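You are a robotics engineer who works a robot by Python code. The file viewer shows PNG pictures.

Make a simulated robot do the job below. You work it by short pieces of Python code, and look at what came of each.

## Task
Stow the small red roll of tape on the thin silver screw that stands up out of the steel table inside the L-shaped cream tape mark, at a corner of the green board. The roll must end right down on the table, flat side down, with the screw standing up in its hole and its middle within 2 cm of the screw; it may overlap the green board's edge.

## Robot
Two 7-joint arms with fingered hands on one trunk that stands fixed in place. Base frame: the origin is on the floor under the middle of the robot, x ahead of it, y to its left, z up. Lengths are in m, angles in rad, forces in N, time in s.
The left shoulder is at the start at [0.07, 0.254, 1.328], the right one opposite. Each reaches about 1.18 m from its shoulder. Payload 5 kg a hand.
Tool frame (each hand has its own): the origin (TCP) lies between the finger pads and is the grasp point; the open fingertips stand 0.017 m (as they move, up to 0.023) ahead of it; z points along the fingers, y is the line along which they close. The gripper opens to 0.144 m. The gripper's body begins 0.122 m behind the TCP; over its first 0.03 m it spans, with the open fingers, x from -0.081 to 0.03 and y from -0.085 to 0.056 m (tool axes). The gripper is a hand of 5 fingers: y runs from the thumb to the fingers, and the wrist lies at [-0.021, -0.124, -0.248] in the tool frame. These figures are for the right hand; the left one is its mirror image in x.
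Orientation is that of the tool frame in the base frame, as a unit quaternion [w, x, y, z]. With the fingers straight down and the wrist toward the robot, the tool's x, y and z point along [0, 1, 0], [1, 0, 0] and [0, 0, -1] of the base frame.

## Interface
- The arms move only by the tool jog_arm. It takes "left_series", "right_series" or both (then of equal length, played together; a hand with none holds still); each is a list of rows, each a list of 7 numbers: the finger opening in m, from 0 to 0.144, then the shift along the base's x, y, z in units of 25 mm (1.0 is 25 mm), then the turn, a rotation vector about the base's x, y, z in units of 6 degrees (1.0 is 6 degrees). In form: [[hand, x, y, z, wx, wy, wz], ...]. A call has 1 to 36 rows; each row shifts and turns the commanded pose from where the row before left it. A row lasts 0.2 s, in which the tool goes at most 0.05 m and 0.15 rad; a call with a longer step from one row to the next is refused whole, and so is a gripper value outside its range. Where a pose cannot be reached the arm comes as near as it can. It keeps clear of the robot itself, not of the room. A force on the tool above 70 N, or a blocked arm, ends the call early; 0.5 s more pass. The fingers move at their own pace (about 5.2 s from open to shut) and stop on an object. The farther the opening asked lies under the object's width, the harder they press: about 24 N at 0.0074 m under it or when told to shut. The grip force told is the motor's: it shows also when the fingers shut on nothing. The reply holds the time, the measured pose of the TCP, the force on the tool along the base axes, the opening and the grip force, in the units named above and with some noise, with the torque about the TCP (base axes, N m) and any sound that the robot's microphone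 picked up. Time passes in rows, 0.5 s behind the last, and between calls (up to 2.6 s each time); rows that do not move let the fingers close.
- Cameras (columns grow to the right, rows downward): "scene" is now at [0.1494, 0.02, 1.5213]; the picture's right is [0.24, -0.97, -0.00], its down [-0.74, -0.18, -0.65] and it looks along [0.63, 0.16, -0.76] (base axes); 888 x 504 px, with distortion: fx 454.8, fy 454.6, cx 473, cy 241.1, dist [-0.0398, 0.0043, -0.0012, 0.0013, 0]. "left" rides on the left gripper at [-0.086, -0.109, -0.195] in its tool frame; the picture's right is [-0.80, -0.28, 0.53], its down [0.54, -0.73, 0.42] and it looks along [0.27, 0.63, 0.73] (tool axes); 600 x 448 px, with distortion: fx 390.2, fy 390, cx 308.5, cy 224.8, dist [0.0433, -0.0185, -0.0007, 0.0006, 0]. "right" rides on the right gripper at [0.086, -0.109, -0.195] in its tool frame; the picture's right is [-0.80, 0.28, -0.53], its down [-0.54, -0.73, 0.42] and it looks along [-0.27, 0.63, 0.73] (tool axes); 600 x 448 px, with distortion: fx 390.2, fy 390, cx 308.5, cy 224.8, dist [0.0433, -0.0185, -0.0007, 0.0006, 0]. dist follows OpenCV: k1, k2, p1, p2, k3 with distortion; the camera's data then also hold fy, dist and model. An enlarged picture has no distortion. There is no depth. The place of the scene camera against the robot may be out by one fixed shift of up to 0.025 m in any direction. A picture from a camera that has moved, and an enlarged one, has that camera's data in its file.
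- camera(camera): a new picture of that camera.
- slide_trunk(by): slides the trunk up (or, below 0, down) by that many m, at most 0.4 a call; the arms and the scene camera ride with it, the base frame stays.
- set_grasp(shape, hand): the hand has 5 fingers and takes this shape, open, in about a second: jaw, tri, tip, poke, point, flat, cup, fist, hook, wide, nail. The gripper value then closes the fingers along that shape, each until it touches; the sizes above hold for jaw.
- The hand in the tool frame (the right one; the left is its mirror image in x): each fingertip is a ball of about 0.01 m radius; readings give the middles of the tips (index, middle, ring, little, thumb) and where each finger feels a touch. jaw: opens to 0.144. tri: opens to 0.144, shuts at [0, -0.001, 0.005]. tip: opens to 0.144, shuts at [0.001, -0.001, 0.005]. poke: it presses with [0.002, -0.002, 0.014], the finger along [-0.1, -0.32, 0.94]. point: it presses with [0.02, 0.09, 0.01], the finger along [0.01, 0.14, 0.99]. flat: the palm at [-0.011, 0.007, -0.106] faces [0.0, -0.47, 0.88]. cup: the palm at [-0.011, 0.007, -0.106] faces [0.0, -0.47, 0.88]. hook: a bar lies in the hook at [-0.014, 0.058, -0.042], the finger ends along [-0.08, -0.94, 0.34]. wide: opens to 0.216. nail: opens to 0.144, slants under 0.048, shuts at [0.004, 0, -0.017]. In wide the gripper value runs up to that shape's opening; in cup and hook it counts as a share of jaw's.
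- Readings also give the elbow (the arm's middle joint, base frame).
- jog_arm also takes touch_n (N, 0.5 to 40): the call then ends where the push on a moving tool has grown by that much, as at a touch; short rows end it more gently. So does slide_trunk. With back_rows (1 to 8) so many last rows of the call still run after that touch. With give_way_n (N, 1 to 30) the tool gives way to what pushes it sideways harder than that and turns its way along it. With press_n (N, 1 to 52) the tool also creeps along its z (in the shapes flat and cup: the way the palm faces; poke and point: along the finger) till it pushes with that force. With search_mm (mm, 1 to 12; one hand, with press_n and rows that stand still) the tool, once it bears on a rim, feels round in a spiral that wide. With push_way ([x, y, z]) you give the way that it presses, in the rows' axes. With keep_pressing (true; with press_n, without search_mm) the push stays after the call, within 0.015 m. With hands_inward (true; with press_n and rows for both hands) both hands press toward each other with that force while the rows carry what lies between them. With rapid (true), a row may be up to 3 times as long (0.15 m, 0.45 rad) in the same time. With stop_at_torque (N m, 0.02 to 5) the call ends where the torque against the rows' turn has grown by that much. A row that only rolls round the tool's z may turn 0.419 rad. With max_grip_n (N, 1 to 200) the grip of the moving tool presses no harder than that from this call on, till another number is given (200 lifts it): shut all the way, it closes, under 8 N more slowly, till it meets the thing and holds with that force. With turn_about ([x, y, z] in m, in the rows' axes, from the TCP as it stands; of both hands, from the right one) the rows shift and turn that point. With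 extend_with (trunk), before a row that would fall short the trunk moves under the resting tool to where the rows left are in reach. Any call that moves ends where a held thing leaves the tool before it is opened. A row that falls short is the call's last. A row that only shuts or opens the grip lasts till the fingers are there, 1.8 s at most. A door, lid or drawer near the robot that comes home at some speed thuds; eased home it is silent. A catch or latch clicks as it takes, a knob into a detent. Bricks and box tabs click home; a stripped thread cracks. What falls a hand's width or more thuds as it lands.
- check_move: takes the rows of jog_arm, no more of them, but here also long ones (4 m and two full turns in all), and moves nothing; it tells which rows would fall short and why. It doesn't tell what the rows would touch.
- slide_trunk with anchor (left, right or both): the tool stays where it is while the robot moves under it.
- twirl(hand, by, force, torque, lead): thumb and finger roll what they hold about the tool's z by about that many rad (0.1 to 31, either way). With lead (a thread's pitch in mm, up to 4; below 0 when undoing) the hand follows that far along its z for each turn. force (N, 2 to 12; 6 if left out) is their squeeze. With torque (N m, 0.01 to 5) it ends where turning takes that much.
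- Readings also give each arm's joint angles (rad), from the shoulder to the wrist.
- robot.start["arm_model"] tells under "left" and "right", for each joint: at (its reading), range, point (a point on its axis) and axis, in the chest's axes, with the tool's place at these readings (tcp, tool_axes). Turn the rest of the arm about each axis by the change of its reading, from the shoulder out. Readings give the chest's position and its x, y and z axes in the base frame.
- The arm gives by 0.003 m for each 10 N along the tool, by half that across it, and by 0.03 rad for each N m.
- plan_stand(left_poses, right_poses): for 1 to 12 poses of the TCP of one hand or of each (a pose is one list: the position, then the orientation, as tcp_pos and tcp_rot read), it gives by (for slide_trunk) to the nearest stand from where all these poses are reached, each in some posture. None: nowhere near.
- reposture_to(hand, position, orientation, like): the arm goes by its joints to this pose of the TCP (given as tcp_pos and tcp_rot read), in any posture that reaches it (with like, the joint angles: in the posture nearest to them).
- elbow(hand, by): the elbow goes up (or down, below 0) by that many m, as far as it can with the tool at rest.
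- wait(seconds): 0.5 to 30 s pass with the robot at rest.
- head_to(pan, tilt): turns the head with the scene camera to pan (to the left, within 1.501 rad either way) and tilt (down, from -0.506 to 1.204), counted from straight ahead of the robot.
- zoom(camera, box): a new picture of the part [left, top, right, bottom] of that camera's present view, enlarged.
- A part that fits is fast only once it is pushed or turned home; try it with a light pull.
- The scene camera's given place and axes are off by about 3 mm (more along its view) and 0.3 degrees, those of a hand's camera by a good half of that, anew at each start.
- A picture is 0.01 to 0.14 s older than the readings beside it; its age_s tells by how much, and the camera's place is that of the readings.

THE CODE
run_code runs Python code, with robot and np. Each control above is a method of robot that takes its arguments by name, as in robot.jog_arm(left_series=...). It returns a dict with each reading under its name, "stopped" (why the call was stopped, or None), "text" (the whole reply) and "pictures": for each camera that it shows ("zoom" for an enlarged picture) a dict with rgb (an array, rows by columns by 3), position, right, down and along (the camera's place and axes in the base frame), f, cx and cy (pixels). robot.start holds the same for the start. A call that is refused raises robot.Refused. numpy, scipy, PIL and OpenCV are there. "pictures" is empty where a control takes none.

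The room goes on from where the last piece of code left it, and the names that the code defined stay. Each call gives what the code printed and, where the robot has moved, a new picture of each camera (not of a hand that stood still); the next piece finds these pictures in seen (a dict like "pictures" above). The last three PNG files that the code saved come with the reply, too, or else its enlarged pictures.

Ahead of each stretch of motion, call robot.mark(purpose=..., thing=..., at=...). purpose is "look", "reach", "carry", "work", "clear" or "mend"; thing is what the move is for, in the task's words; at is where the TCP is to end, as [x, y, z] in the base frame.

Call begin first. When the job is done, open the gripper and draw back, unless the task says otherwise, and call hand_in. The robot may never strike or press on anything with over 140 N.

Request:
begin()

```text
The code runs in /workdir/runs/start0.
time: 0.0
left_tcp_pos: [0.8251, 0.1202, 1.1877]
left_tcp_rot: [-0.001, 0.707, 0.707, 0.0]
left_wrist_force: [-0.3, 0.1, -0.4]
left_torque: [0.0, -0.01, 0.0]
left_finger_gap: 0.1434
left_grip_force: 0.0
left_shape: jaw
left_fingertips: [[-0.0093, 0.0804, 0.0057], [0.0159, 0.0819, 0.0062], [0.039, 0.0826, 0.0004], [0.0608, 0.0795, -0.0263], [0.0007, -0.0825, 0.003]]
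left_joint angles: [0.97, 0.07, -0.307, 1.714, 0.175, -1.995, 0.347]
left_elbow: [0.4744, 0.2769, 1.0918]
right_tcp_pos: [0.5852, -0.3761, 1.1898]
right_tcp_rot: [-0.001, 0.707, 0.707, -0.001]
right_wrist_force: [0.4, 0.4, 0.2]
right_torque: [0.0, 0.01, 0.02]
right_finger_gap: 0.1437
right_grip_force: 0.1
right_shape: jaw
right_fingertips: [[0.0097, 0.0803, 0.0051], [-0.0168, 0.082, 0.0058], [-0.0389, 0.0828, 0.0005], [-0.0604, 0.0801, -0.0254], [-0.0002, -0.0827, 0.0032]]
right_joint angles: [0.721, 1.136, -0.253, 2.323, 1.136, -1.745, 0.785]
right_elbow: [0.2307, -0.671, 1.1947]
trunk travel left (down, up): [-0.426, 0.514]
chest position: [0.0076, -0.0027, 1.3272]
chest axes: [[1.0, -0.0002, -0.0055], [0.0002, 1.0, 0.0018], [0.0055, -0.0018, 1.0]]
head pan, tilt: [0.246, 0.862]
at 0 s; pictures: scene, right, left
```

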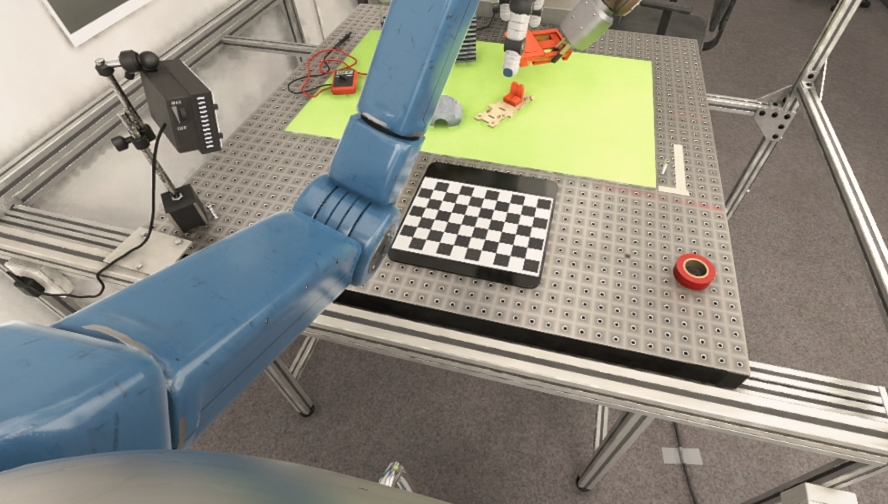

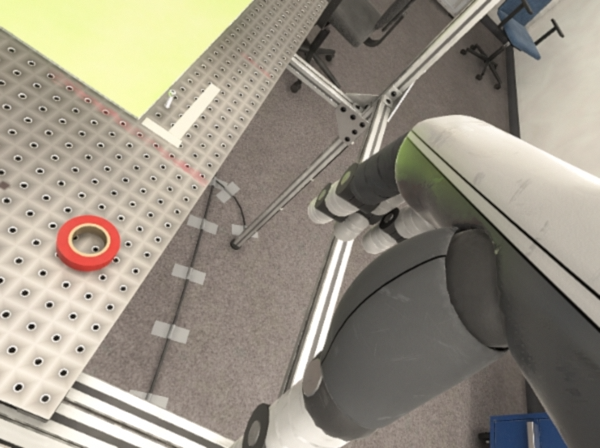

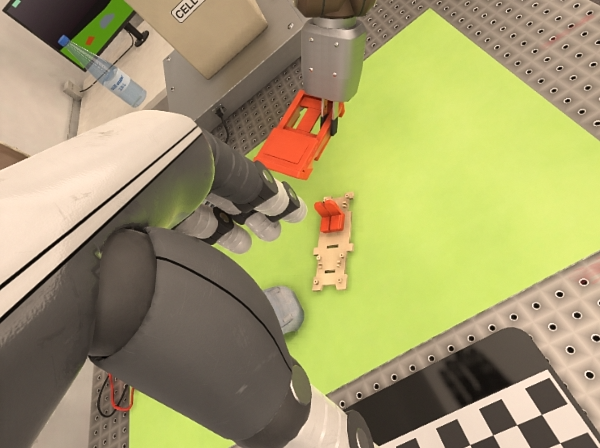

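```python
import numpy as np
from PIL import Image
S=robot.start
print(S.keys())
for k,p in S['pictures'].items():
    print(k,{a:(b if a!='rgb' else b.shape) for a,b in p.items()})
print(S['arm_model'])
z1=robot.zoom(camera='scene',box=[630,130,720,210])
z2=robot.zoom(camera='scene',box=[655,235,735,305])
z3=robot.zoom(camera='right',box=[130,70,230,160])
for z in (z1,z2,z3):
    print(z['text']); print({a:(b if a!='rgb' else b.shape) for a,b in z['pictures']['zoom'].items()})
```

```text
dict_keys(['stopped', 'text', 'time', 'left_tcp_pos', 'left_tcp_rot', 'left_wrist_force', 'left_torque', 'left_finger_gap', 'left_grip_force', 'left_shape', 'left_fingertips', 'left_joint angles', 'left_elbow', 'right_tcp_pos', 'right_tcp_rot', 'right_wrist_force', 'right_torque', 'right_finger_gap', 'right_grip_force', 'right_shape', 'right_fingertips', 'right_joint angles', 'right_elbow', 'trunk travel left (down, up)', 'chest position', 'chest axes', 'head pan, tilt', 'pictures', 'arm_model'])
scene {'position': array([0.1494, 0.02  , 1.5213]), 'right': array([ 0.243 , -0.97  , -0.0031]), 'down': array([-0.7395, -0.1832, -0.6477]), 'along': array([ 0.6277,  0.1597, -0.7619]), 'f': 454.8, 'cx': 473.0, 'cy': 241.1, 'fy': 454.6, 'dist': array([-0.0398,  0.0043, -0.0012,  0.0013,  0.    ]), 'model': 'radial', 'age_s': 0.09, 'rgb': (504, 888, 3)}
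right {'position': array([ 0.4767, -0.2888,  1.3825]), 'right': array([ 0.2849, -0.7975,  0.5318]), 'down': array([-0.7262, -0.5418, -0.4233]), 'along': array([ 0.6257, -0.2656, -0.7335]), 'f': 390.2, 'cx': 308.5, 'cy': 224.8, 'fy': 390.0, 'dist': array([ 0.0433, -0.0185, -0.0007,  0.0006,  0.    ]), 'model': 'radial', 'age_s': 0.067, 'rgb': (448, 600, 3)}
left {'position': array([0.7176, 0.0313, 1.3829]), 'right': array([-0.2834, -0.7959, -0.535 ]), 'down': array([-0.7265,  0.5423, -0.422 ]), 'along': array([ 0.626 ,  0.2691, -0.7319]), 'f': 390.2, 'cx': 308.5, 'cy': 224.8, 'fy': 390.0, 'dist': array([ 0.0433, -0.0185, -0.0007,  0.0006,  0.    ]), 'model': 'radial', 'age_s': 0.073, 'rgb': (448, 600, 3)}
{'left': {'at': [0.9697, 0.06912, -0.3077, 1.71409, 0.17436, -1.99561, 0.34662], 'range': [[-1.15192, 2.96706], [-0.40143, 2.56563], [-2.56563, 2.56563], [0.03491, 2.51327], [-2.86234, 2.86234], [-2.00713, 2.00713], [-3.00197, 3.00197]], 'point': [[0.0628, 0.1741, 0.0005], [0.0628, 0.2561, 0.0003], [0.1787, 0.2657, -0.0783], [0.4686, 0.2774, -0.2343], [0.5594, 0.2357, -0.1325], [0.6852, 0.1455, 0.1172], [0.7187, 0.1454, 0.0735]], 'axis': [[0.0, -1.0, 0.0018], [0.5611, 0.0015, 0.8278], [-0.8258, -0.068, 0.5599], [-0.1155, -0.9513, -0.2858], [-0.4284, 0.3073, -0.8497], [-0.2691, -0.9411, -0.2047], [-0.6093, 0.0018, 0.7929]], 'slides': [False, False, False, False, False, False, False], 'tcp': [0.8118, 0.1236, -0.1298], 'tool_axes': [[-0.0003, 1.0, -0.0025], [1.0, 0.0003, 0.0094], [0.0094, -0.0025, -1.0]]}, 'right': {'at': [0.72082, 1.13551, -0.25237, 2.32356, 1.13569, -1.74498, 0.78505], 'range': [[-1.15192, 2.96706], [-0.40143, 2.56563], [-2.56563, 2.56563], [0.03491, 2.51327], [-2.86234, 2.86234], [-2.00713, 2.00713], [-3.00197, 3.00197]], 'point': [[0.0628, -0.1693, 0.0011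], [0.0628, -0.2513, 0.0012], [0.1021, -0.3787, -0.0428], [0.2245, -0.6722, -0.1288], [0.3145, -0.5965, -0.0481], [0.4457, -0.3915, 0.1164], [0.4792, -0.3917, 0.0728]], 'axis': [[0.0, -1.0, 0.0018], [-0.7476, -0.0012, -0.6641], [0.28, -0.9074, -0.3136], [-0.3964, -0.4067, 0.823], [0.4467, 0.6977, 0.56], [0.5602, -0.7062, 0.433], [0.6096, -0.0025, -0.7927]], 'slides': [False, False, False, False, False, False, False], 'tcp': [0.5724, -0.371, -0.1306], 'tool_axes': [[0.0002, 1.0, -0.0029], [1.0, -0.0002, 0.0098], [0.0098, -0.0029, -0.9999]]}}
6.22 times; it has an f, cx and cy of its own
{'position': array([0.1494, 0.02  , 1.5213]), 'right': array([ 0.243 , -0.97  , -0.0031]), 'down': array([-0.7395, -0.1832, -0.6477]), 'along': array([ 0.6277,  0.1597, -0.7619]), 'f': 2827.5, 'cx': -822.1, 'cy': 698.1, 'age_s': 0.09, 'rgb': (505, 888, 3)}
7.11 times; it has an f, cx and cy of its own
{'position': array([0.1494, 0.02  , 1.5213]), 'right': array([ 0.243 , -0.97  , -0.0031]), 'down': array([-0.7395, -0.1832, -0.6477]), 'along': array([ 0.6277,  0.1597, -0.7619]), 'f': 3233.5, 'cx': -1148.4, 'cy': 42.6, 'age_s': 0.09, 'rgb': (505, 888, 3)}
5.00 times; it has an f, cx and cy of its own
{'position': array([ 0.4767, -0.2888,  1.3825]), 'right': array([ 0.2849, -0.7975,  0.5318]), 'down': array([-0.7262, -0.5418, -0.4233]), 'along': array([ 0.6257, -0.2656, -0.7335]), 'f': 1951.4, 'cx': 937.2, 'cy': 768.0, 'age_s': 0.067, 'rgb': (447, 600, 3)}
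at 0 s; pictures: 002_zoom.png, 003_zoom.png, 004_zoom.png
```

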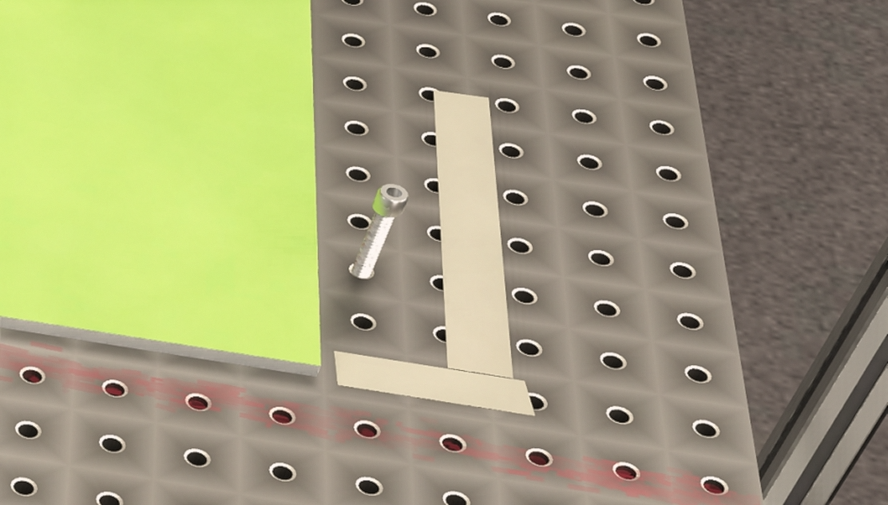

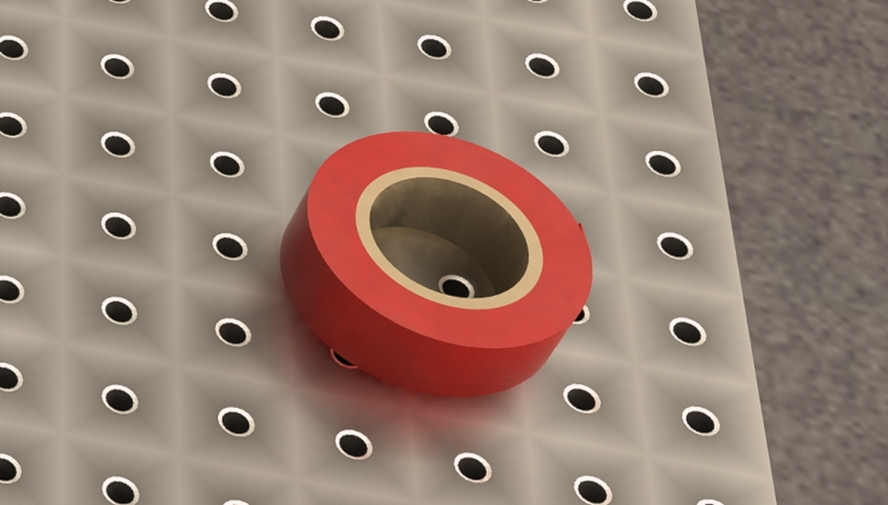

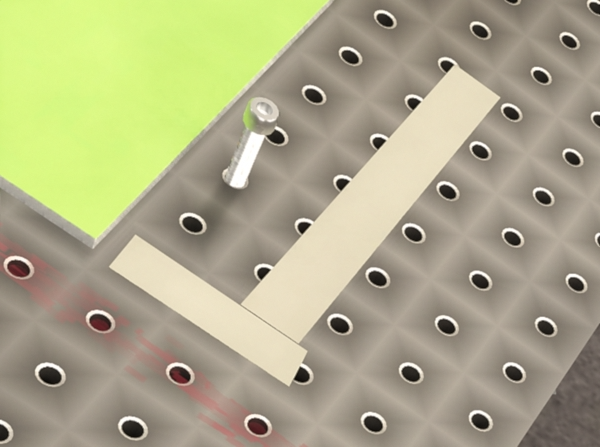

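```python
import cv2
z4=robot.zoom(camera='right',box=[40,200,140,280])
Z1,Z2,Z3,Z4=[z['pictures']['zoom'] for z in (z1,z2,z3,z4)]
def ray(p,u,v):
    if 'dist' in p and p.get('dist') is not None:
        K=np.array([[p['f'],0,p['cx']],[0,p.get('fy',p['f']),p['cy']],[0,0,1]])
        x,y=cv2.undistortPoints(np.array([[[u,v]]],float),K,np.array(p['dist']))[0,0]
    else:
        x=(u-p['cx'])/p['f'];y=(v-p['cy'])/p['f']
    d=x*np.array(p['right'])+y*np.array(p['down'])+np.array(p['along'])
    return np.array(p['position'],float),d/np.linalg.norm(d)
def tri(rs):
    A=np.zeros((3,3));b=np.zeros(3)
    for o,d in rs:
        M=np.eye(3)-np.outer(d,d);A+=M;b+=M@o
    X=np.linalg.solve(A,b)
    return X,[np.linalg.norm((np.eye(3)-np.outer(d,d))@(X-o)) for o,d in rs]
def onz(p,u,v,z):
    o,d=ray(p,u,v);return o+d*(z-o[2])/d[2]
def proj(p,X):
    X=np.atleast_2d(X)-np.array(p['position'])
    c=np.stack([X@np.array(p['right']),X@np.array(p['down']),X@np.array(p['along'])],1)
    if 'dist' in p and p.get('dist') is not None:
        K=np.array([[p['f'],0,p['cx']],[0,p.get('fy',p['f']),p['cy']],[0,0,1]])
        return cv2.projectPoints(c,np.zeros(3),np.zeros(3),K,np.array(p['dist']))[0][:,0]
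    return np.stack([p['cx']+p['f']*c[:,0]/c[:,2],p['cy']+p['f']*c[:,1]/c[:,2]],1)
for n,a,b in [('base',(362,271),(235,180)),('top',(394,192),(264,108)),('Lc',(535,415),(291,386)),('Ltop',(489,98),(500,97)),('Lleft',(338,385),(109,266)),('board',(320,366),(95,237))]:
    print(n,tri([ray(Z1,*a),ray(Z3,*b)]))
```

```text
base (array([ 0.913817  , -0.17969889,  0.91485824]), [np.float64(0.0015198468517893943), np.float64(0.001519846851789356)])
top (array([ 0.91378582, -0.17948807,  0.94712337]), [np.float64(0.001618837772359178), np.float64(0.0016188377723592728)])
Lc (array([ 0.85779533, -0.22938911,  0.91576356]), [np.float64(0.0007462500108316513), np.float64(0.0007462500108316915)])
Ltop (array([ 1.01354721, -0.22267992,  0.91675197]), [np.float64(0.0015777485769665571), np.float64(0.0015777485769668358)])
Lleft (array([ 0.85835218, -0.17148648,  0.91452941]), [np.float64(0.0008783626079916158), np.float64(0.000878362607991579)])
board (array([ 0.86052692, -0.16476094,  0.91907564]), [np.float64(0.0008611212394444678), np.float64(0.000861121239444766)])
at 0 s; pictures: 005_zoom.png
```

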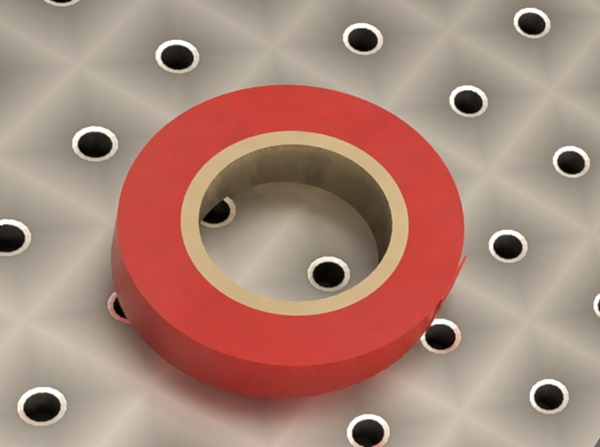

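```python
PS,PR,PL=[S['pictures'][k] for k in ('scene','right','left')]
def holes(p,thr=60,amin=40):
    g=cv2.cvtColor(p['rgb'],cv2.COLOR_RGB2GRAY)
    m=(g<thr).astype(np.uint8)
    n,l,st,c=cv2.connectedComponentsWithStats(m)
    out=[]
    for i in range(1,n):
        x,y,w,h,a=st[i]
        if a<amin or a>1500 or x==0 or y==0 or x+w>=g.shape[1] or y+h>=g.shape[0]: continue
        if a/(w*h)<0.6: continue
        out.append(c[i])
    return np.array(out)
from scipy.spatial import cKDTree
for n,p in [('Z1',Z1),('Z2',Z2),('Z3',Z3),('Z4',Z4)]:
    h=holes(p)
    X=np.array([onz(p,u,v,0.915) for u,v in h])[:,:2]
    t=cKDTree(X);pr=t.query_pairs(0.03)
    D=np.array([X[i]-X[j] for i,j in pr])
    L=np.linalg.norm(D,axis=1);D=D[L>0.02];L=L[L>0.02]
    ix=abs(D[:,0])>abs(D[:,1])
    print(n,len(h),np.median(L[ix]),np.median(L[~ix]),np.median(np.arctan(D[ix,1]/D[ix,0])),np.median(-np.arctan(D[~ix,0]/D[~ix,1])))
z5=robot.zoom(camera='left',box=[460,270,600,400]);Z5=z5['pictures']['zoom']
z6=robot.zoom(camera='scene',box=[490,150,590,220]);Z6=z6['pictures']['zoom']
for n,p in [('Z5',Z5),('Z6',Z6)]:
    h=holes(p)
    X=np.array([onz(p,u,v,0.915) for u,v in h])[:,:2]
    t=cKDTree(X);pr=t.query_pairs(0.03)
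    D=np.array([X[i]-X[j] for i,j in pr])
    L=np.linalg.norm(D,axis=1);D=D[L>0.02];L=L[L>0.02]
    ix=abs(D[:,0])>abs(D[:,1])
    print(n,len(h),np.median(L[ix]),np.median(L[~ix]),np.median(np.arctan(D[ix,1]/D[ix,0])),np.median(-np.arctan(D[~ix,0]/D[~ix,1])))
```

```text
Z1 52 0.025006280913684092 0.025072605947644887 0.0029019916014747316 -0.0002033610741829251
Z2 29 0.02508488756865708 0.02514021294680625 0.003174548925637602 0.000691219623473259
Z3 35 0.024509318711609582 0.02448453950725091 0.0025503412396049147 -0.0003442499142643437
Z4 12 0.02448731259454707 0.02449570196303307 0.0025717409419848906 0.0014512136548223667
Z5 13 0.024845645293284768 0.024850411180488786 -0.0008566038451279146 0.0005829891746839032
Z6 16 0.02504354525098672 0.02512873614405632 0.002235036424636193 -8.132271219971354e-05
at 0 s; pictures: 006_zoom.png, 007_zoom.png
```

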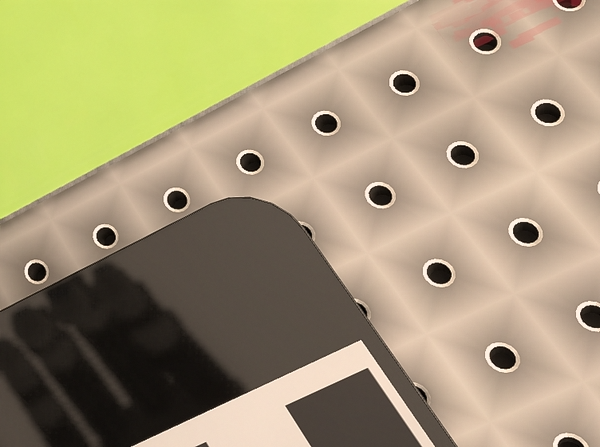

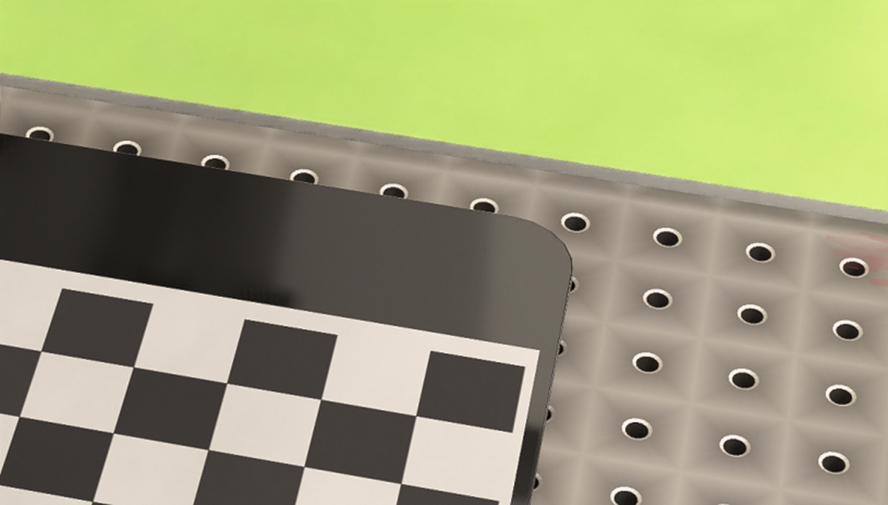

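```python
from scipy.optimize import least_squares
from scipy.spatial.transform import Rotation as Rot
def zoom(cam,box): return robot.zoom(camera=cam,box=list(map(int,box)))['pictures']['zoom']
def holes2(p):
    g=cv2.cvtColor(p['rgb'],cv2.COLOR_RGB2GRAY)
    m=(g<75).astype(np.uint8)
    n,l,st,c=cv2.connectedComponentsWithStats(m)
    out=[]
    for i in range(1,n):
        x,y,w,h,a=st[i]
        if a<25 or a>4000 or x<4 or y<4 or x+w>=g.shape[1]-4 or y+h>=g.shape[0]-4: continue
        mm=(l==i).astype(np.uint8)
        cs,_=cv2.findContours(mm,cv2.RETR_EXTERNAL,cv2.CHAIN_APPROX_NONE)
        if len(cs[0])<8: continue
        (cx,cy),(A,B),ang=cv2.fitEllipse(cs[0])
        if abs(cv2.contourArea(cs[0])/(np.pi*A*B/4)-1)>0.03 or min(A,B)/max(A,B)<0.45: continue
        ring=cv2.dilate(mm,np.ones((5,5),np.uint8))-cv2.dilate(mm,np.ones((3,3),np.uint8))
        if np.percentile(g[ring>0],25)<130: continue
        out.append(c[i])
    return np.array(out).reshape(-1,2)
def collect(cam,boxes):
    out=[]
    for b in boxes:
        p=zoom(cam,b)
        for u,v in holes2(p): out.append([(u-p['cx'])/p['f'],(v-p['cy'])/p['f']])
    return np.array(out),p
NR,pR=collect('right',[[x,y,x+120,y+90] for x,y in [(0,50),(0,140),(0,230),(0,320),(110,140),(110,60),(200,0),(60,230)]])
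NL,pL=collect('left',[[x,y,x+120,y+90] for x,y in [(480,0),(480,60),(480,260),(480,340),(370,310),(280,350)]])
NS,pS=collect('scene',[[x,y,x+140,y+80] for x,y in [(550,180),(550,260),(620,300),(620,130),(620,220),(420,270),(200,150)]])
print(len(NR),len(NL),len(NS))
def Rm(p): return np.stack([p['right'],p['down'],p['along']],1)
def gridfit(N,p,z0,org,pitch=0.025):
    R=Rm(p);o=np.array(p['position'])
    d=(R@np.c_[N,np.ones(len(N))].T).T
    X=o+d*((z0-o[2])/d[:,2])[:,None]
    G=(X[:,:2]-org)/pitch
    ph=np.angle(np.exp(2j*np.pi*G).mean(0))/2/np.pi
    I=np.round(G-ph)
    keep=np.linalg.norm(G-ph-I,axis=1)<0.3
    P=np.c_[I*pitch,np.zeros(len(I))][keep];Nk=N[keep]
    def res(x):
        W=Rot.from_rotvec(x[3:6]).apply(P)+x[:3]
        c=(W-o)@R
        return ((c[:,:2]/c[:,2:]-Nk)*400).ravel()
    r=least_squares(res,np.r_[org+ph*pitch,z0,0,0,0],loss='soft_l1',f_scale=0.2)
    return r.x,np.median(abs(r.fun)),keep.sum(),len(N)
print('R',gridfit(NR,pR,0.9055,onz(Z3,235,180,0.9055)[:2]))
print('L',gridfit(NL,pL,0.912,np.array([0.919,-0.178])))
print('S',gridfit(NS,pS,0.917,onz(Z1,362,271,0.917)[:2]))
Image.fromarray(np.zeros((8,8,3),np.uint8)).save('x.png')
```

```text
144 62 295
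R (array([ 9.21014853e-01, -1.78047851e-01,  9.05267783e-01,  1.89990058e-03,
       -1.41893046e-04,  2.47987768e-03]), np.float64(0.011296348773631726), np.int64(144), 144)
L (array([ 9.23997347e-01, -1.76180690e-01,  9.11967806e-01, -5.19466579e-04,
       -2.85366071e-03,  5.17430011e-04]), np.float64(0.010425389506030225), np.int64(62), 62)
S (array([ 0.91239608, -0.17826   ,  0.91765418,  0.00159701,  0.00337895,
        0.00190993]), np.float64(0.013613311769694603), np.int64(295), 295)
at 0 s; pictures: x.png
```

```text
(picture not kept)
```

```python
fR=gridfit(NR,pR,0.9055,onz(Z3,235,180,0.9055)[:2])[0]
fS=gridfit(NS,pS,0.917,onz(Z1,362,271,0.917)[:2])[0]
def ingrid(p,f):
    Rg=Rot.from_rotvec(f[3:6]).as_matrix()
    q=dict(p);q['position']=Rg.T@(np.array(p['position'])-f[:3])
    for k in('right','down','along'): q[k]=Rg.T@np.array(p[k])
    return q
G1,G2,G3,G4=ingrid(Z1,fS),ingrid(Z2,fS),ingrid(Z3,fR),ingrid(Z4,fR)
np.set_printoptions(precision=4,suppress=True)
for n,a,b in [('base',(362,271),(235,180)),('top',(394,192),(264,108)),('board',(320,366),(95,237)),('boardbot',(319,376),(95,249))]:
    print(n,tri([ray(G1,*a),ray(G3,*b)]))
print('edge',onz(G1,311,2,0.004),onz(G1,320,366,0.004))
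def redmask(p):
    r=p['rgb'].astype(int);return ((r[...,0]>1.7*r[...,1])&(r[...,0]>90)).astype(np.uint8)
def conts(p):
    m=cv2.morphologyEx(redmask(p),cv2.MORPH_OPEN,np.ones((5,5),np.uint8))
    cs,h=cv2.findContours(m,cv2.RETR_CCOMP,cv2.CHAIN_APPROX_NONE)
    cs=sorted(cs,key=cv2.contourArea,reverse=True)
    return [c[:,0].astype(float) for c in cs[:2]]
def circ(X):
    r=least_squares(lambda x:np.linalg.norm(X[:,:2]-x[:2],axis=1)-x[2],np.r_[X[:,:2].mean(0),0.02],loss='soft_l1',f_scale=0.0003);return r.x,r.fun.std()
for z in (0.017,0.018,0.019,0.020,0.021):
    print(z,[circ(np.array([onz(g,u,v,z) for u,v in conts(g)[1][::4]])) for g in (G2,G4)])
z=0.019
print('outer',circ(np.array([onz(G4,u,v,z) for u,v in [(117,225),(290,85),(464,228),(290,366)]])))
print('inner',circ(np.array([onz(G4,u,v,z) for u,v in [(198,222),(295,145),(392,225),(295,302)]])))
```

```text
base (array([-0.0003, -0.0002,  0.0002]), [np.float64(9.849966513165186e-05), np.float64(9.849966513165652e-05)])
top (array([-0.0001,  0.0001,  0.0325]), [np.float64(8.03652841116821e-05), np.float64(8.03652841117233e-05)])
board (array([-0.0547,  0.015 ,  0.0051]), [np.float64(0.0003629760228426568), np.float64(0.0003629760228426542)])
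boardbot (array([-0.0546,  0.014 ,  0.0008]), [np.float64(0.0001643776389264859), np.float64(0.00016437763892644124)])
edge [0.1388 0.0152 0.004 ] [-0.0539  0.0146  0.004 ]
0.017 [(array([-0.2495, -0.0424,  0.0203]), np.float64(7.053059147654193e-05)), (array([-0.2504, -0.0412,  0.0203]), np.float64(5.614748318420949e-05))]
0.018 [(array([-0.2503, -0.042 ,  0.0203]), np.float64(7.040976661550007e-05)), (array([-0.2508, -0.0414,  0.0202]), np.float64(5.602555422437294e-05))]
0.019 [(array([-0.2512, -0.0416,  0.0202]), np.float64(7.028894197223923e-05)), (array([-0.2513, -0.0415,  0.0202]), np.float64(5.5903625463959254e-05))]
0.02 [(array([-0.2521, -0.0412,  0.0202]), np.float64(7.016811733724984e-05)), (array([-0.2517, -0.0417,  0.0201]), np.float64(5.5781696031085585e-05))]
0.021 [(array([-0.253 , -0.0408,  0.0202]), np.float64(7.004729270030708e-05)), (array([-0.2521, -0.0418,  0.0201]), np.float64(5.565976664540529e-05))]
outer (array([-0.2514, -0.0416,  0.0305]), np.float64(1.8940350495987192e-05))
inner (array([-0.2515, -0.0417,  0.0171]), np.float64(3.2662511994358066e-06))
at 0 s; pictures: none, as the robot has not moved
```

```python
p0=np.array(S['right_tcp_pos'])
wps=[np.array(w) for w in ([0.670,-0.217,0.99],[0.670,-0.217,0.93],[0.70,-0.213,0.99],[0.922,-0.182,0.99],[0.922,-0.182,0.93],[0.90,-0.2,1.08])]
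rows=[];q=p0
for w in wps:
    rows.append([0.09,*((w-q)/0.025),0,0,0]);q=w
print(robot.check_move(right_series=[list(map(float,r)) for r in rows])['text'])
print('post',tri([ray(PS,810,85),ray(PR,385,100)]))
print('other gripper',tri([ray(PS,600,20),ray(PL,340,60)]))
c=robot.camera(camera='right');print(c.keys(),c['text'],c['pictures']['right']['position'])
```

```text
every row is in reach
right fingertips at the last pose, as now bent (base frame): [[0.98, -0.189, 1.076], [0.981, -0.214, 1.075], [0.982, -0.237, 1.081], [0.979, -0.259, 1.107], [0.816, -0.198, 1.078]]
post (array([ 1.2159, -0.4896,  0.9837]), [np.float64(0.002408879736027147), np.float64(0.0024088797360270354)])
other gripper (array([1.1367, 0.0096, 1.1069]), [np.float64(0.011622147958792167), np.float64(0.011622147958792173)])
dict_keys(['stopped', 'text', 'taken', 'pictures']) taken [ 0.4767 -0.2888  1.3825]
at 0 s; pictures: scene
```

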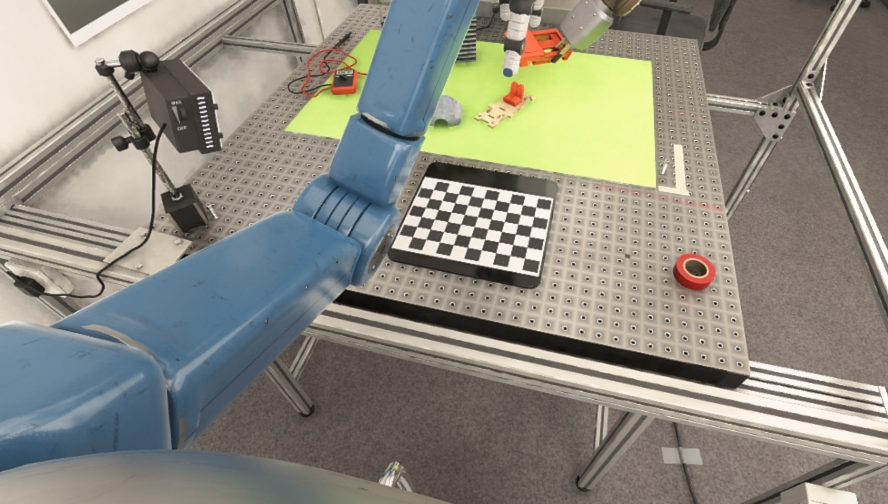

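```python
def ease(n):
    t=np.linspace(0,1,n+1);return t*t*(3-2*t)
def line(d,n,g0,g1=None,rot=(0,0,0)):
    g1=g0 if g1 is None else g1
    s=np.diff(ease(n))
    return [[float(g1)]+[float(v) for v in np.array(d)*k/0.025]+[float(v) for v in np.array(rot)*k/np.radians(6)] for i,k in enumerate(s)]
def show(r):
    print('stopped',r['stopped'])
    print('\n'.join(l for l in r['text'].split('\n') if not l.startswith('left_')))
cmd=p0.copy()
tgt=np.array([0.671,-0.217,0.985])
robot.mark(purpose='reach',thing='small red roll of tape',at=[0.671,-0.217,0.932])
r=robot.set_grasp(shape='tri',hand='right');show(r)
r=robot.jog_arm(right_series=line(tgt-cmd,12,0.09));cmd=tgt.copy();show(r)
```

```text
stopped None
time: 0.9
right_tcp_pos: [0.5852, -0.3759, 1.1903]
right_tcp_rot: [-0.002, 0.708, 0.706, 0.0]
right_wrist_force: [0.0, -0.7, -0.9]
right_torque: [0.01, -0.01, -0.01]
right_finger_gap: 0.1422
right_grip_force: 0.0
right_shape: tri
right_fingertips: [[0.0119, 0.081, 0.0044], [-0.0134, 0.0819, 0.0063], [-0.037, -0.0098, -0.076], [-0.0514, -0.0123, -0.0795], [-0.0002, -0.0827, 0.0032]]
right_joint angles: [0.723, 1.134, -0.253, 2.323, 1.136, -1.747, 0.787]
right_elbow: [0.2331, -0.6768, 1.196]
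trunk travel left (down, up): [-0.426, 0.514]
chest position: [0.0075, -0.0027, 1.3272]
chest axes: [[1.0, 0.0, -0.0053], [0.0, 1.0, 0.0018], [0.0053, -0.0018, 1.0]]
head pan, tilt: [0.246, 0.862]
stopped stopped in row 5 (right hand): the arm was blocked (forearm on something outside); the commanded pose is now the measured one
time: 2.3
right_tcp_pos: [0.6009, -0.348, 1.1527]
right_tcp_rot: [-0.002, 0.707, 0.707, -0.001]
right_wrist_force: [0.3, -0.4, 0.9]
right_torque: [-0.01, 0.0, -0.03]
right_finger_gap: 0.0935
right_grip_force: 2.9
right_shape: tri
right_fingertips: [[0.012, 0.0551, 0.0058], [-0.0131, 0.0551, 0.0062], [-0.0356, -0.011, -0.0789], [-0.0521, -0.0126, -0.0883], [0.0003, -0.0567, 0.0046]]
right_joint angles: [0.717, 1.065, -0.342, 2.321, 1.03, -1.738, 0.812]
right_elbow: [0.2533, -0.6583, 1.1719]
right joints allow a turn about the tool's z of: [1.92, -3.84]
the right forearm leant on something, up to 30 N
trunk travel left (down, up): [-0.426, 0.514]
chest position: [0.006, -0.0026, 1.3281]
chest axes: [[1.0, -0.0001, -0.0046], [0.0001, 1.0, 0.0016], [0.0046, -0.0016, 1.0]]
head pan, tilt: [0.246, 0.862]
stops so far: 1
stopped in row 5 (right hand): the arm was blocked (forearm on something outside); the commanded pose is now the measured one
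at 2 s; pictures: scene, right
```

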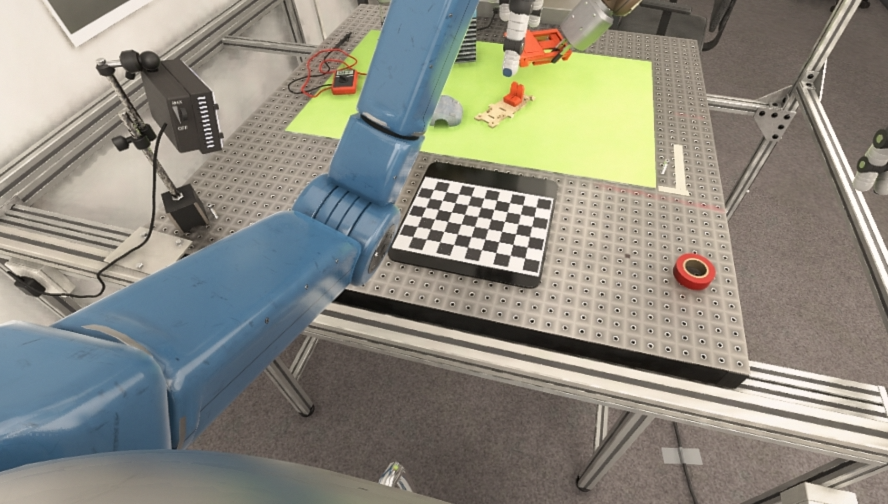

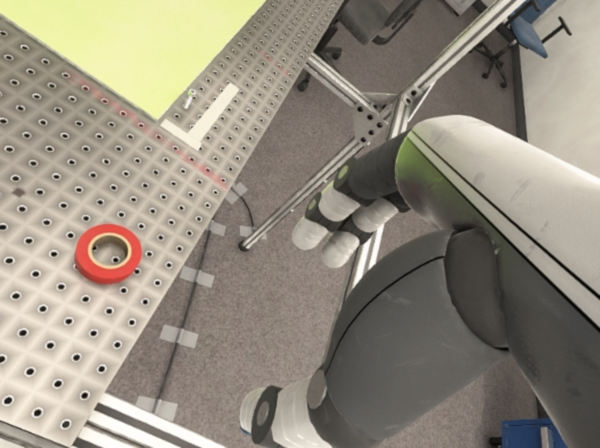

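```python
R1=r;seen1=dict(seen)
robot.mark(purpose='look',thing='what the right forearm touched',at=[float(v) for v in r['right_tcp_pos']])
r=robot.head_to(pan=-0.95,tilt=0.55);show(r)
```

```text
stopped None
time: 4.1
right_tcp_pos: [0.6013, -0.3481, 1.1526]
right_tcp_rot: [-0.002, 0.707, 0.707, -0.001]
right_wrist_force: [-1.0, 0.1, -0.3]
right_torque: [0.02, 0.02, -0.01]
right_finger_gap: 0.0753
right_grip_force: 8.1
right_shape: tri
right_fingertips: [[0.0122, 0.0507, 0.0066], [-0.0127, 0.0499, 0.0057], [-0.0352, -0.0064, -0.0931], [-0.052, -0.0083, -0.1001], [-0.0002, -0.046, 0.0044]]
right_joint angles: [0.716, 1.066, -0.342, 2.321, 1.03, -1.737, 0.812]
right_elbow: [0.251, -0.6571, 1.1701]
the right forearm leant on something, up to 6 N
trunk travel left (down, up): [-0.426, 0.514]
chest position: [0.0061, -0.0023, 1.3282]
chest axes: [[1.0, 0.0, -0.0047], [0.0, 1.0, 0.0014], [0.0047, -0.0014, 1.0]]
head pan, tilt: [-0.948, 0.55]
stops so far: 1
at 4 s; pictures: scene, right
```

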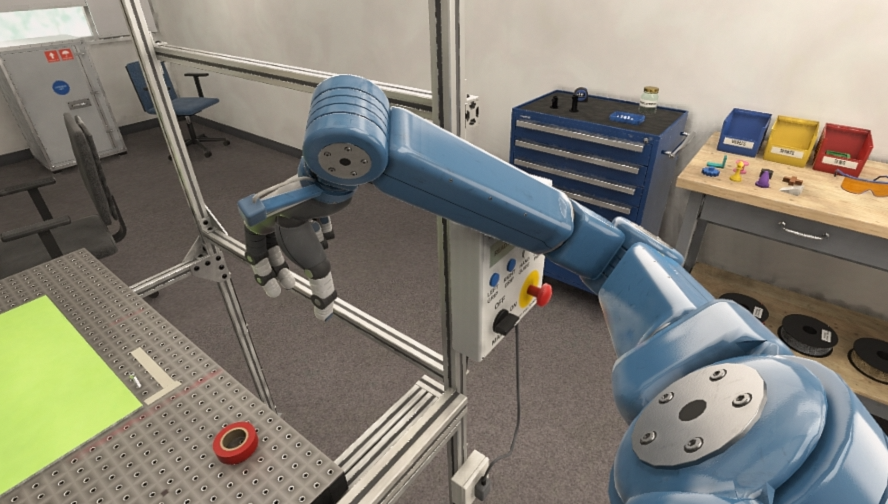

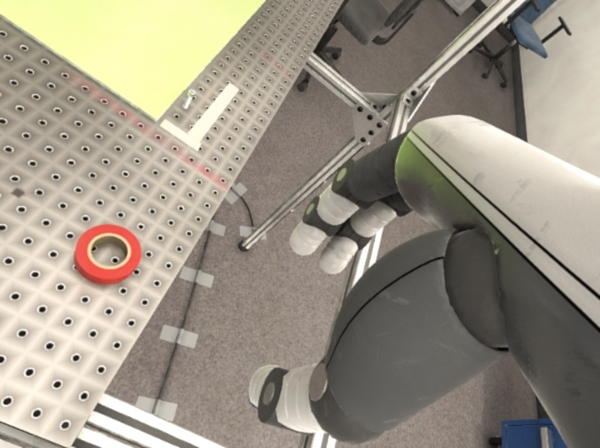

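```python
R2=r;seen2=dict(seen);PS2=seen['scene']
print({a:(b if a!='rgb' else b.shape) for a,b in PS2.items()})
ZA=zoom('scene',[400,150,660,380]);ZB=zoom('scene',[300,330,560,504]);ZC=zoom('scene',[380,0,640,200])
for p in (ZA,ZB,ZC):print(p['f'],p['cx'],p['cy'])
AM=S['arm_model']['right']
def fk(q,rd,AM=AM):
    P=np.array(AM['point'],float);A=np.array(AM['axis'],float);t=np.array(AM['tcp'],float);T=np.array(AM['tool_axes'],float)
    A/=np.linalg.norm(A,axis=1)[:,None]
    for i in range(7):
        Rr=Rot.from_rotvec(A[i]*(q[i]-AM['at'][i])).as_matrix();c=P[i].copy()
        P[i+1:]=(P[i+1:]-c)@Rr.T+c;A[i+1:]=A[i+1:]@Rr.T;t=Rr@(t-c)+c;T=T@Rr.T
    C=np.array(rd['chest axes'],float);o=np.array(rd['chest position'],float)
    return P@C+o,A@C,t@C+o,T@C
print(fk(R2['right_joint angles'],R2))
print(proj(PS2,fk(R2['right_joint angles'],R2)[0][3:]))
```

```text
{'position': array([ 0.1222, -0.0924,  1.5536]), 'right': array([-0.8119, -0.5837,  0.003 ]), 'down': array([-0.3088,  0.4252, -0.8508]), 'along': array([ 0.4954, -0.6917, -0.5255]), 'f': 454.8, 'cx': 473.0, 'cy': 241.1, 'fy': 454.6, 'dist': array([-0.0398,  0.0043, -0.0012,  0.0013,  0.    ]), 'model': 'radial', 'age_s': 0.072, 'rgb': (504, 888, 3)}
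988.7 318.7 199.1
1276.3 568.8 -250.4
1129.5 351.0 606.7
(array([[ 0.0689, -0.1716,  1.3288],
       [ 0.0689, -0.2536,  1.3288],
       [ 0.1135, -0.3765,  1.2776],
       [ 0.2493, -0.6576,  1.1724],
       [ 0.3405, -0.5773,  1.247 ],
       [ 0.471 , -0.3671,  1.4054],
       [ 0.504 , -0.3673,  1.3614]]), array([[ 0.    , -1.    ,  0.0004],
       [-0.7539, -0.0003, -0.657 ],
       [ 0.3177, -0.8755, -0.3642],
       [-0.2889, -0.4552,  0.8422],
       [ 0.4441,  0.7156,  0.5391],
       [ 0.5783, -0.6886,  0.4375],
       [ 0.6014, -0.0026, -0.799 ]]), array([ 0.5952, -0.3465,  1.1571]), array([[ 0.0021,  1.    , -0.0015],
       [ 1.0001, -0.0021, -0.0005],
       [-0.0005, -0.0015, -1.    ]]))
[[629.255  272.0177]
 [551.8368 231.4922]
 [346.5055 140.0606]
 [331.6409 173.8995]]
at 5 s; pictures: 037_zoom.png, 038_zoom.png, 039_zoom.png
```

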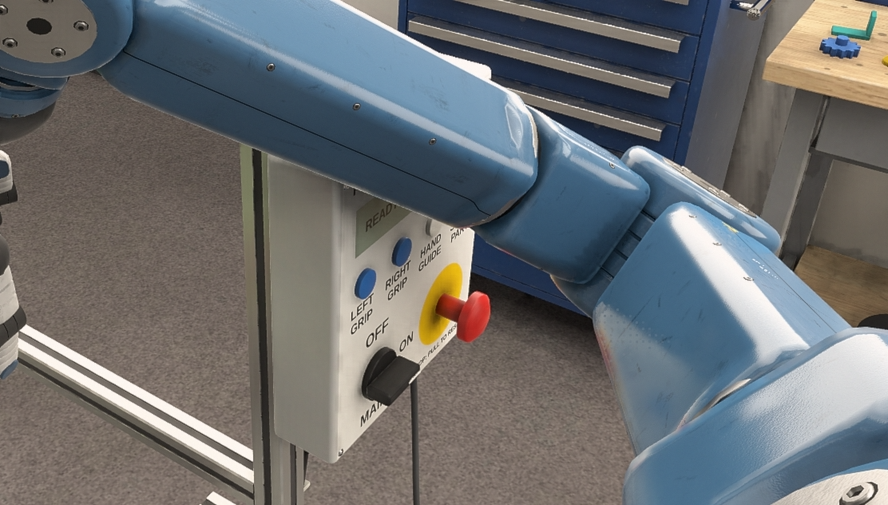

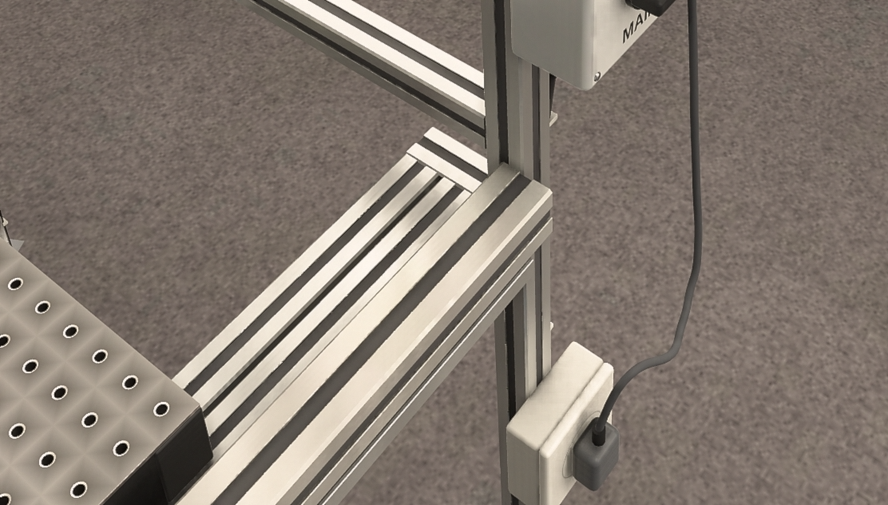

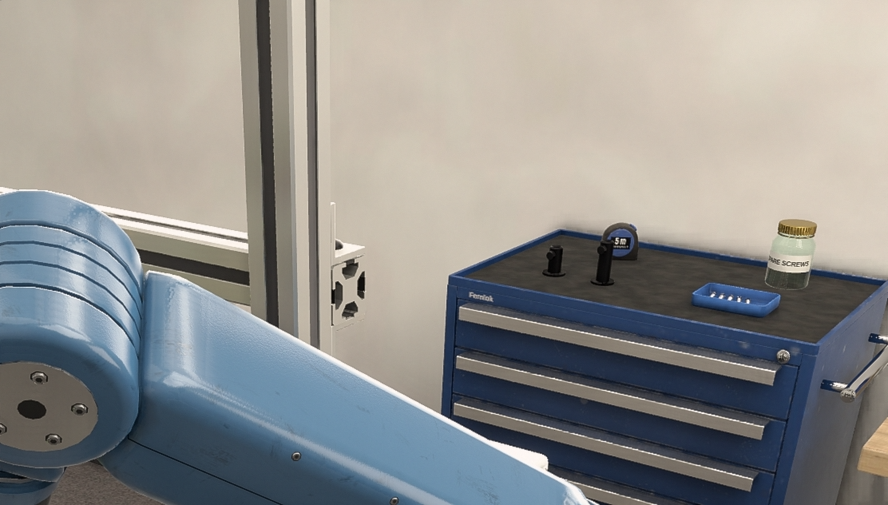

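```python
def onx(p,u,v,x):
    o,d=ray(p,u,v);return o+d*(x-o[0])/d[0]
def ony(p,u,v,y):
    o,d=ray(p,u,v);return o+d*(y-o[1])/d[1]
c=onz(ZB,198,404,0.917);print('table corner',c, onz(PS,750,375,0.917))
cb=onx(ZB,213,458,c[0]);print(cb)
zr=cb[2]
for uv in [(551,190),(503,162)]:print('rail end',onz(ZB,*uv,zr))
e=onz(ZB,551,190,zr)
for uv in [(484,100),(520,120)]:print('post',ony(ZB,*uv,e[1]))
for uv in [(247,200),(292,200)]:print('post up',ony(ZC,*uv,e[1]))
xp=ony(ZC,292,200,e[1])[0]
print('post far',onx(ZC,330,200,xp))
b=onx(ZA,276,435,xp);print('box back bottom',b)
b2=ony(ZA,335,462,b[1]);print('box front bottom',b2)
print('box top far',onx(ZA,490,68,b2[0]))
print('estop',onx(ZA,441,305,b2[0]),'switch',onx(ZA,378,375,b2[0]))
print('rail upper',ony(PS2,170,48,e[1]-0.04),ony(PS2,430,95,e[1]-0.04))
print('screw',onz(PS2,140,387,0.917))
```

```text
table corner [ 0.5011 -0.2935  0.917 ] [ 0.5001 -0.2926  0.917 ]
[ 0.5011 -0.2941  0.8661]
rail end [ 0.458  -0.5431  0.8661]
rail end [ 0.4979 -0.5427  0.8661]
post [ 0.5126 -0.5431  0.9155]
post [ 0.4827 -0.5431  0.916 ]
post up [ 0.5104 -0.5431  1.4286]
post up [ 0.4814 -0.5431  1.4323]
post far [ 0.4814 -0.5742  1.427 ]
box back bottom [ 0.4814 -0.5368  0.9806]
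box front bottom [ 0.4242 -0.5368  0.9858]
box top far [ 0.4242 -0.7407  1.239 ]
estop [ 0.4242 -0.6921  1.0392] switch [ 0.4242 -0.5944  1.0319]
rail upper [ 1.3407 -0.5831  1.3916] [ 0.5487 -0.5831  1.3941]
screw [ 0.913  -0.1796  0.917 ]
at 5 s; pictures: none, as the robot has not moved
```

```python
ZD=zoom('scene',[390,335,530,435]);ZE=zoom('scene',[170,195,290,295]);ZF=zoom('right',[260,240,400,400])
```

```text
at 5 s; pictures: 040_zoom.png, 041_zoom.png, 042_zoom.png
```

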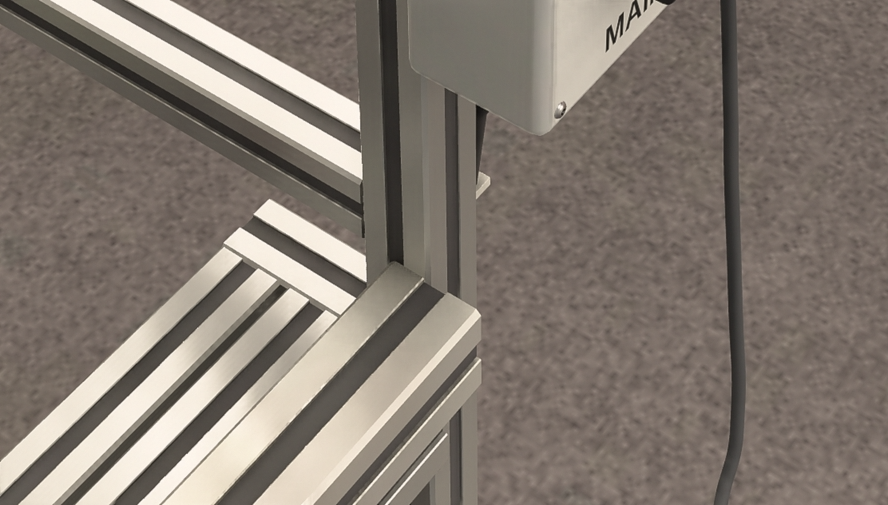

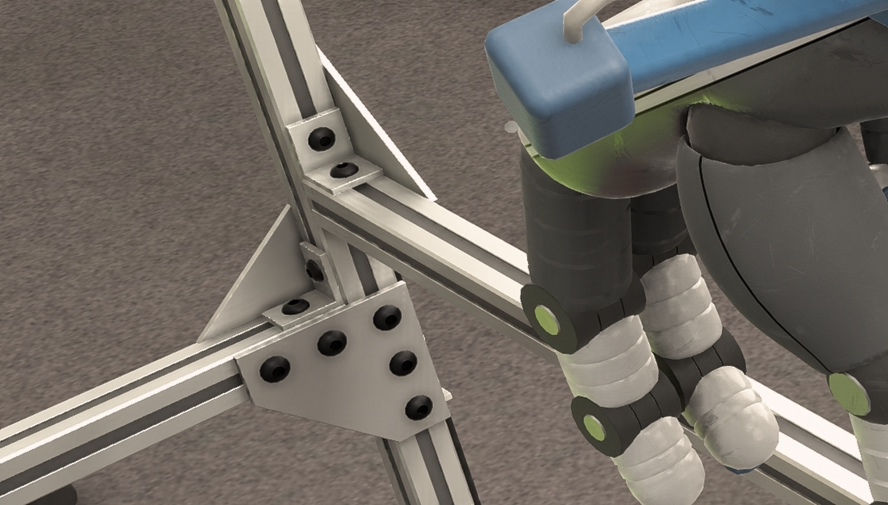

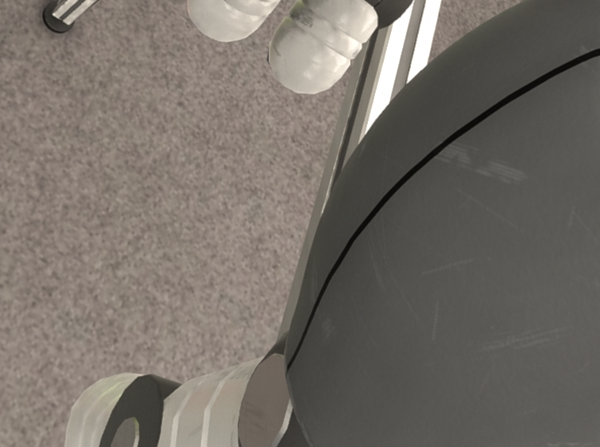

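```python
sh=np.array([0.008,0.001,-0.012])
def shifted(p):
    q=dict(p);q['position']=np.array(p['position'])+sh;return q
o,d1=ray(ZF,365,40);_,d2=ray(ZF,281,350);n=np.cross(d1,d2)
for p,uv in [(ZD,(360,249)),(ZD,(0,27)),(ZE,(500,322))]:
    o2,d=ray(shifted(p),*uv);X=o2+d*((o-o2)@n)/(d@n);print(X)
o2,d=ray(shifted(ZD),360,249);X=o2+d*((o-o2)@n)/(d@n)
pc=ony(shifted(ZD),424,200,X[1]);print('post corner',pc,'far',onx(shifted(ZD),477,200,pc[0]))
b=onx(shifted(ZA),276,435,pc[0]);print('box back bottom',b)
b2=ony(shifted(ZA),335,462,b[1]);print('box front bottom',b2)
print('box top far',onx(shifted(ZA),490,68,b2[0]))
print('estop',onx(shifted(ZA),441,305,b2[0]),'switch',onx(shifted(ZA),378,375,b2[0]))
for uv in [(363,281),(400,251),(430,224)]:print(onx(shifted(ZA),*uv,b2[0]))
```

```text
[ 0.5429 -0.5651  0.8136]
[ 0.7133 -0.5363  0.862 ]
[ 1.0839 -0.4842  0.949 ]
post corner [ 0.5091 -0.5651  0.8644] far [ 0.5091 -0.5993  0.8334]
box back bottom [ 0.5091 -0.5602  0.9372]
box front bottom [ 0.4488 -0.5602  0.9426]
box top far [ 0.4488 -0.7754  1.2097]
estop [ 0.4488 -0.724   0.999 ] switch [ 0.4488 -0.621   0.9912]
[ 0.4488 -0.5933  1.1036]
[ 0.4488 -0.6457  1.1013]
[ 0.4488 -0.692   1.102 ]
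at 5 s; pictures: none, as the robot has not moved
```

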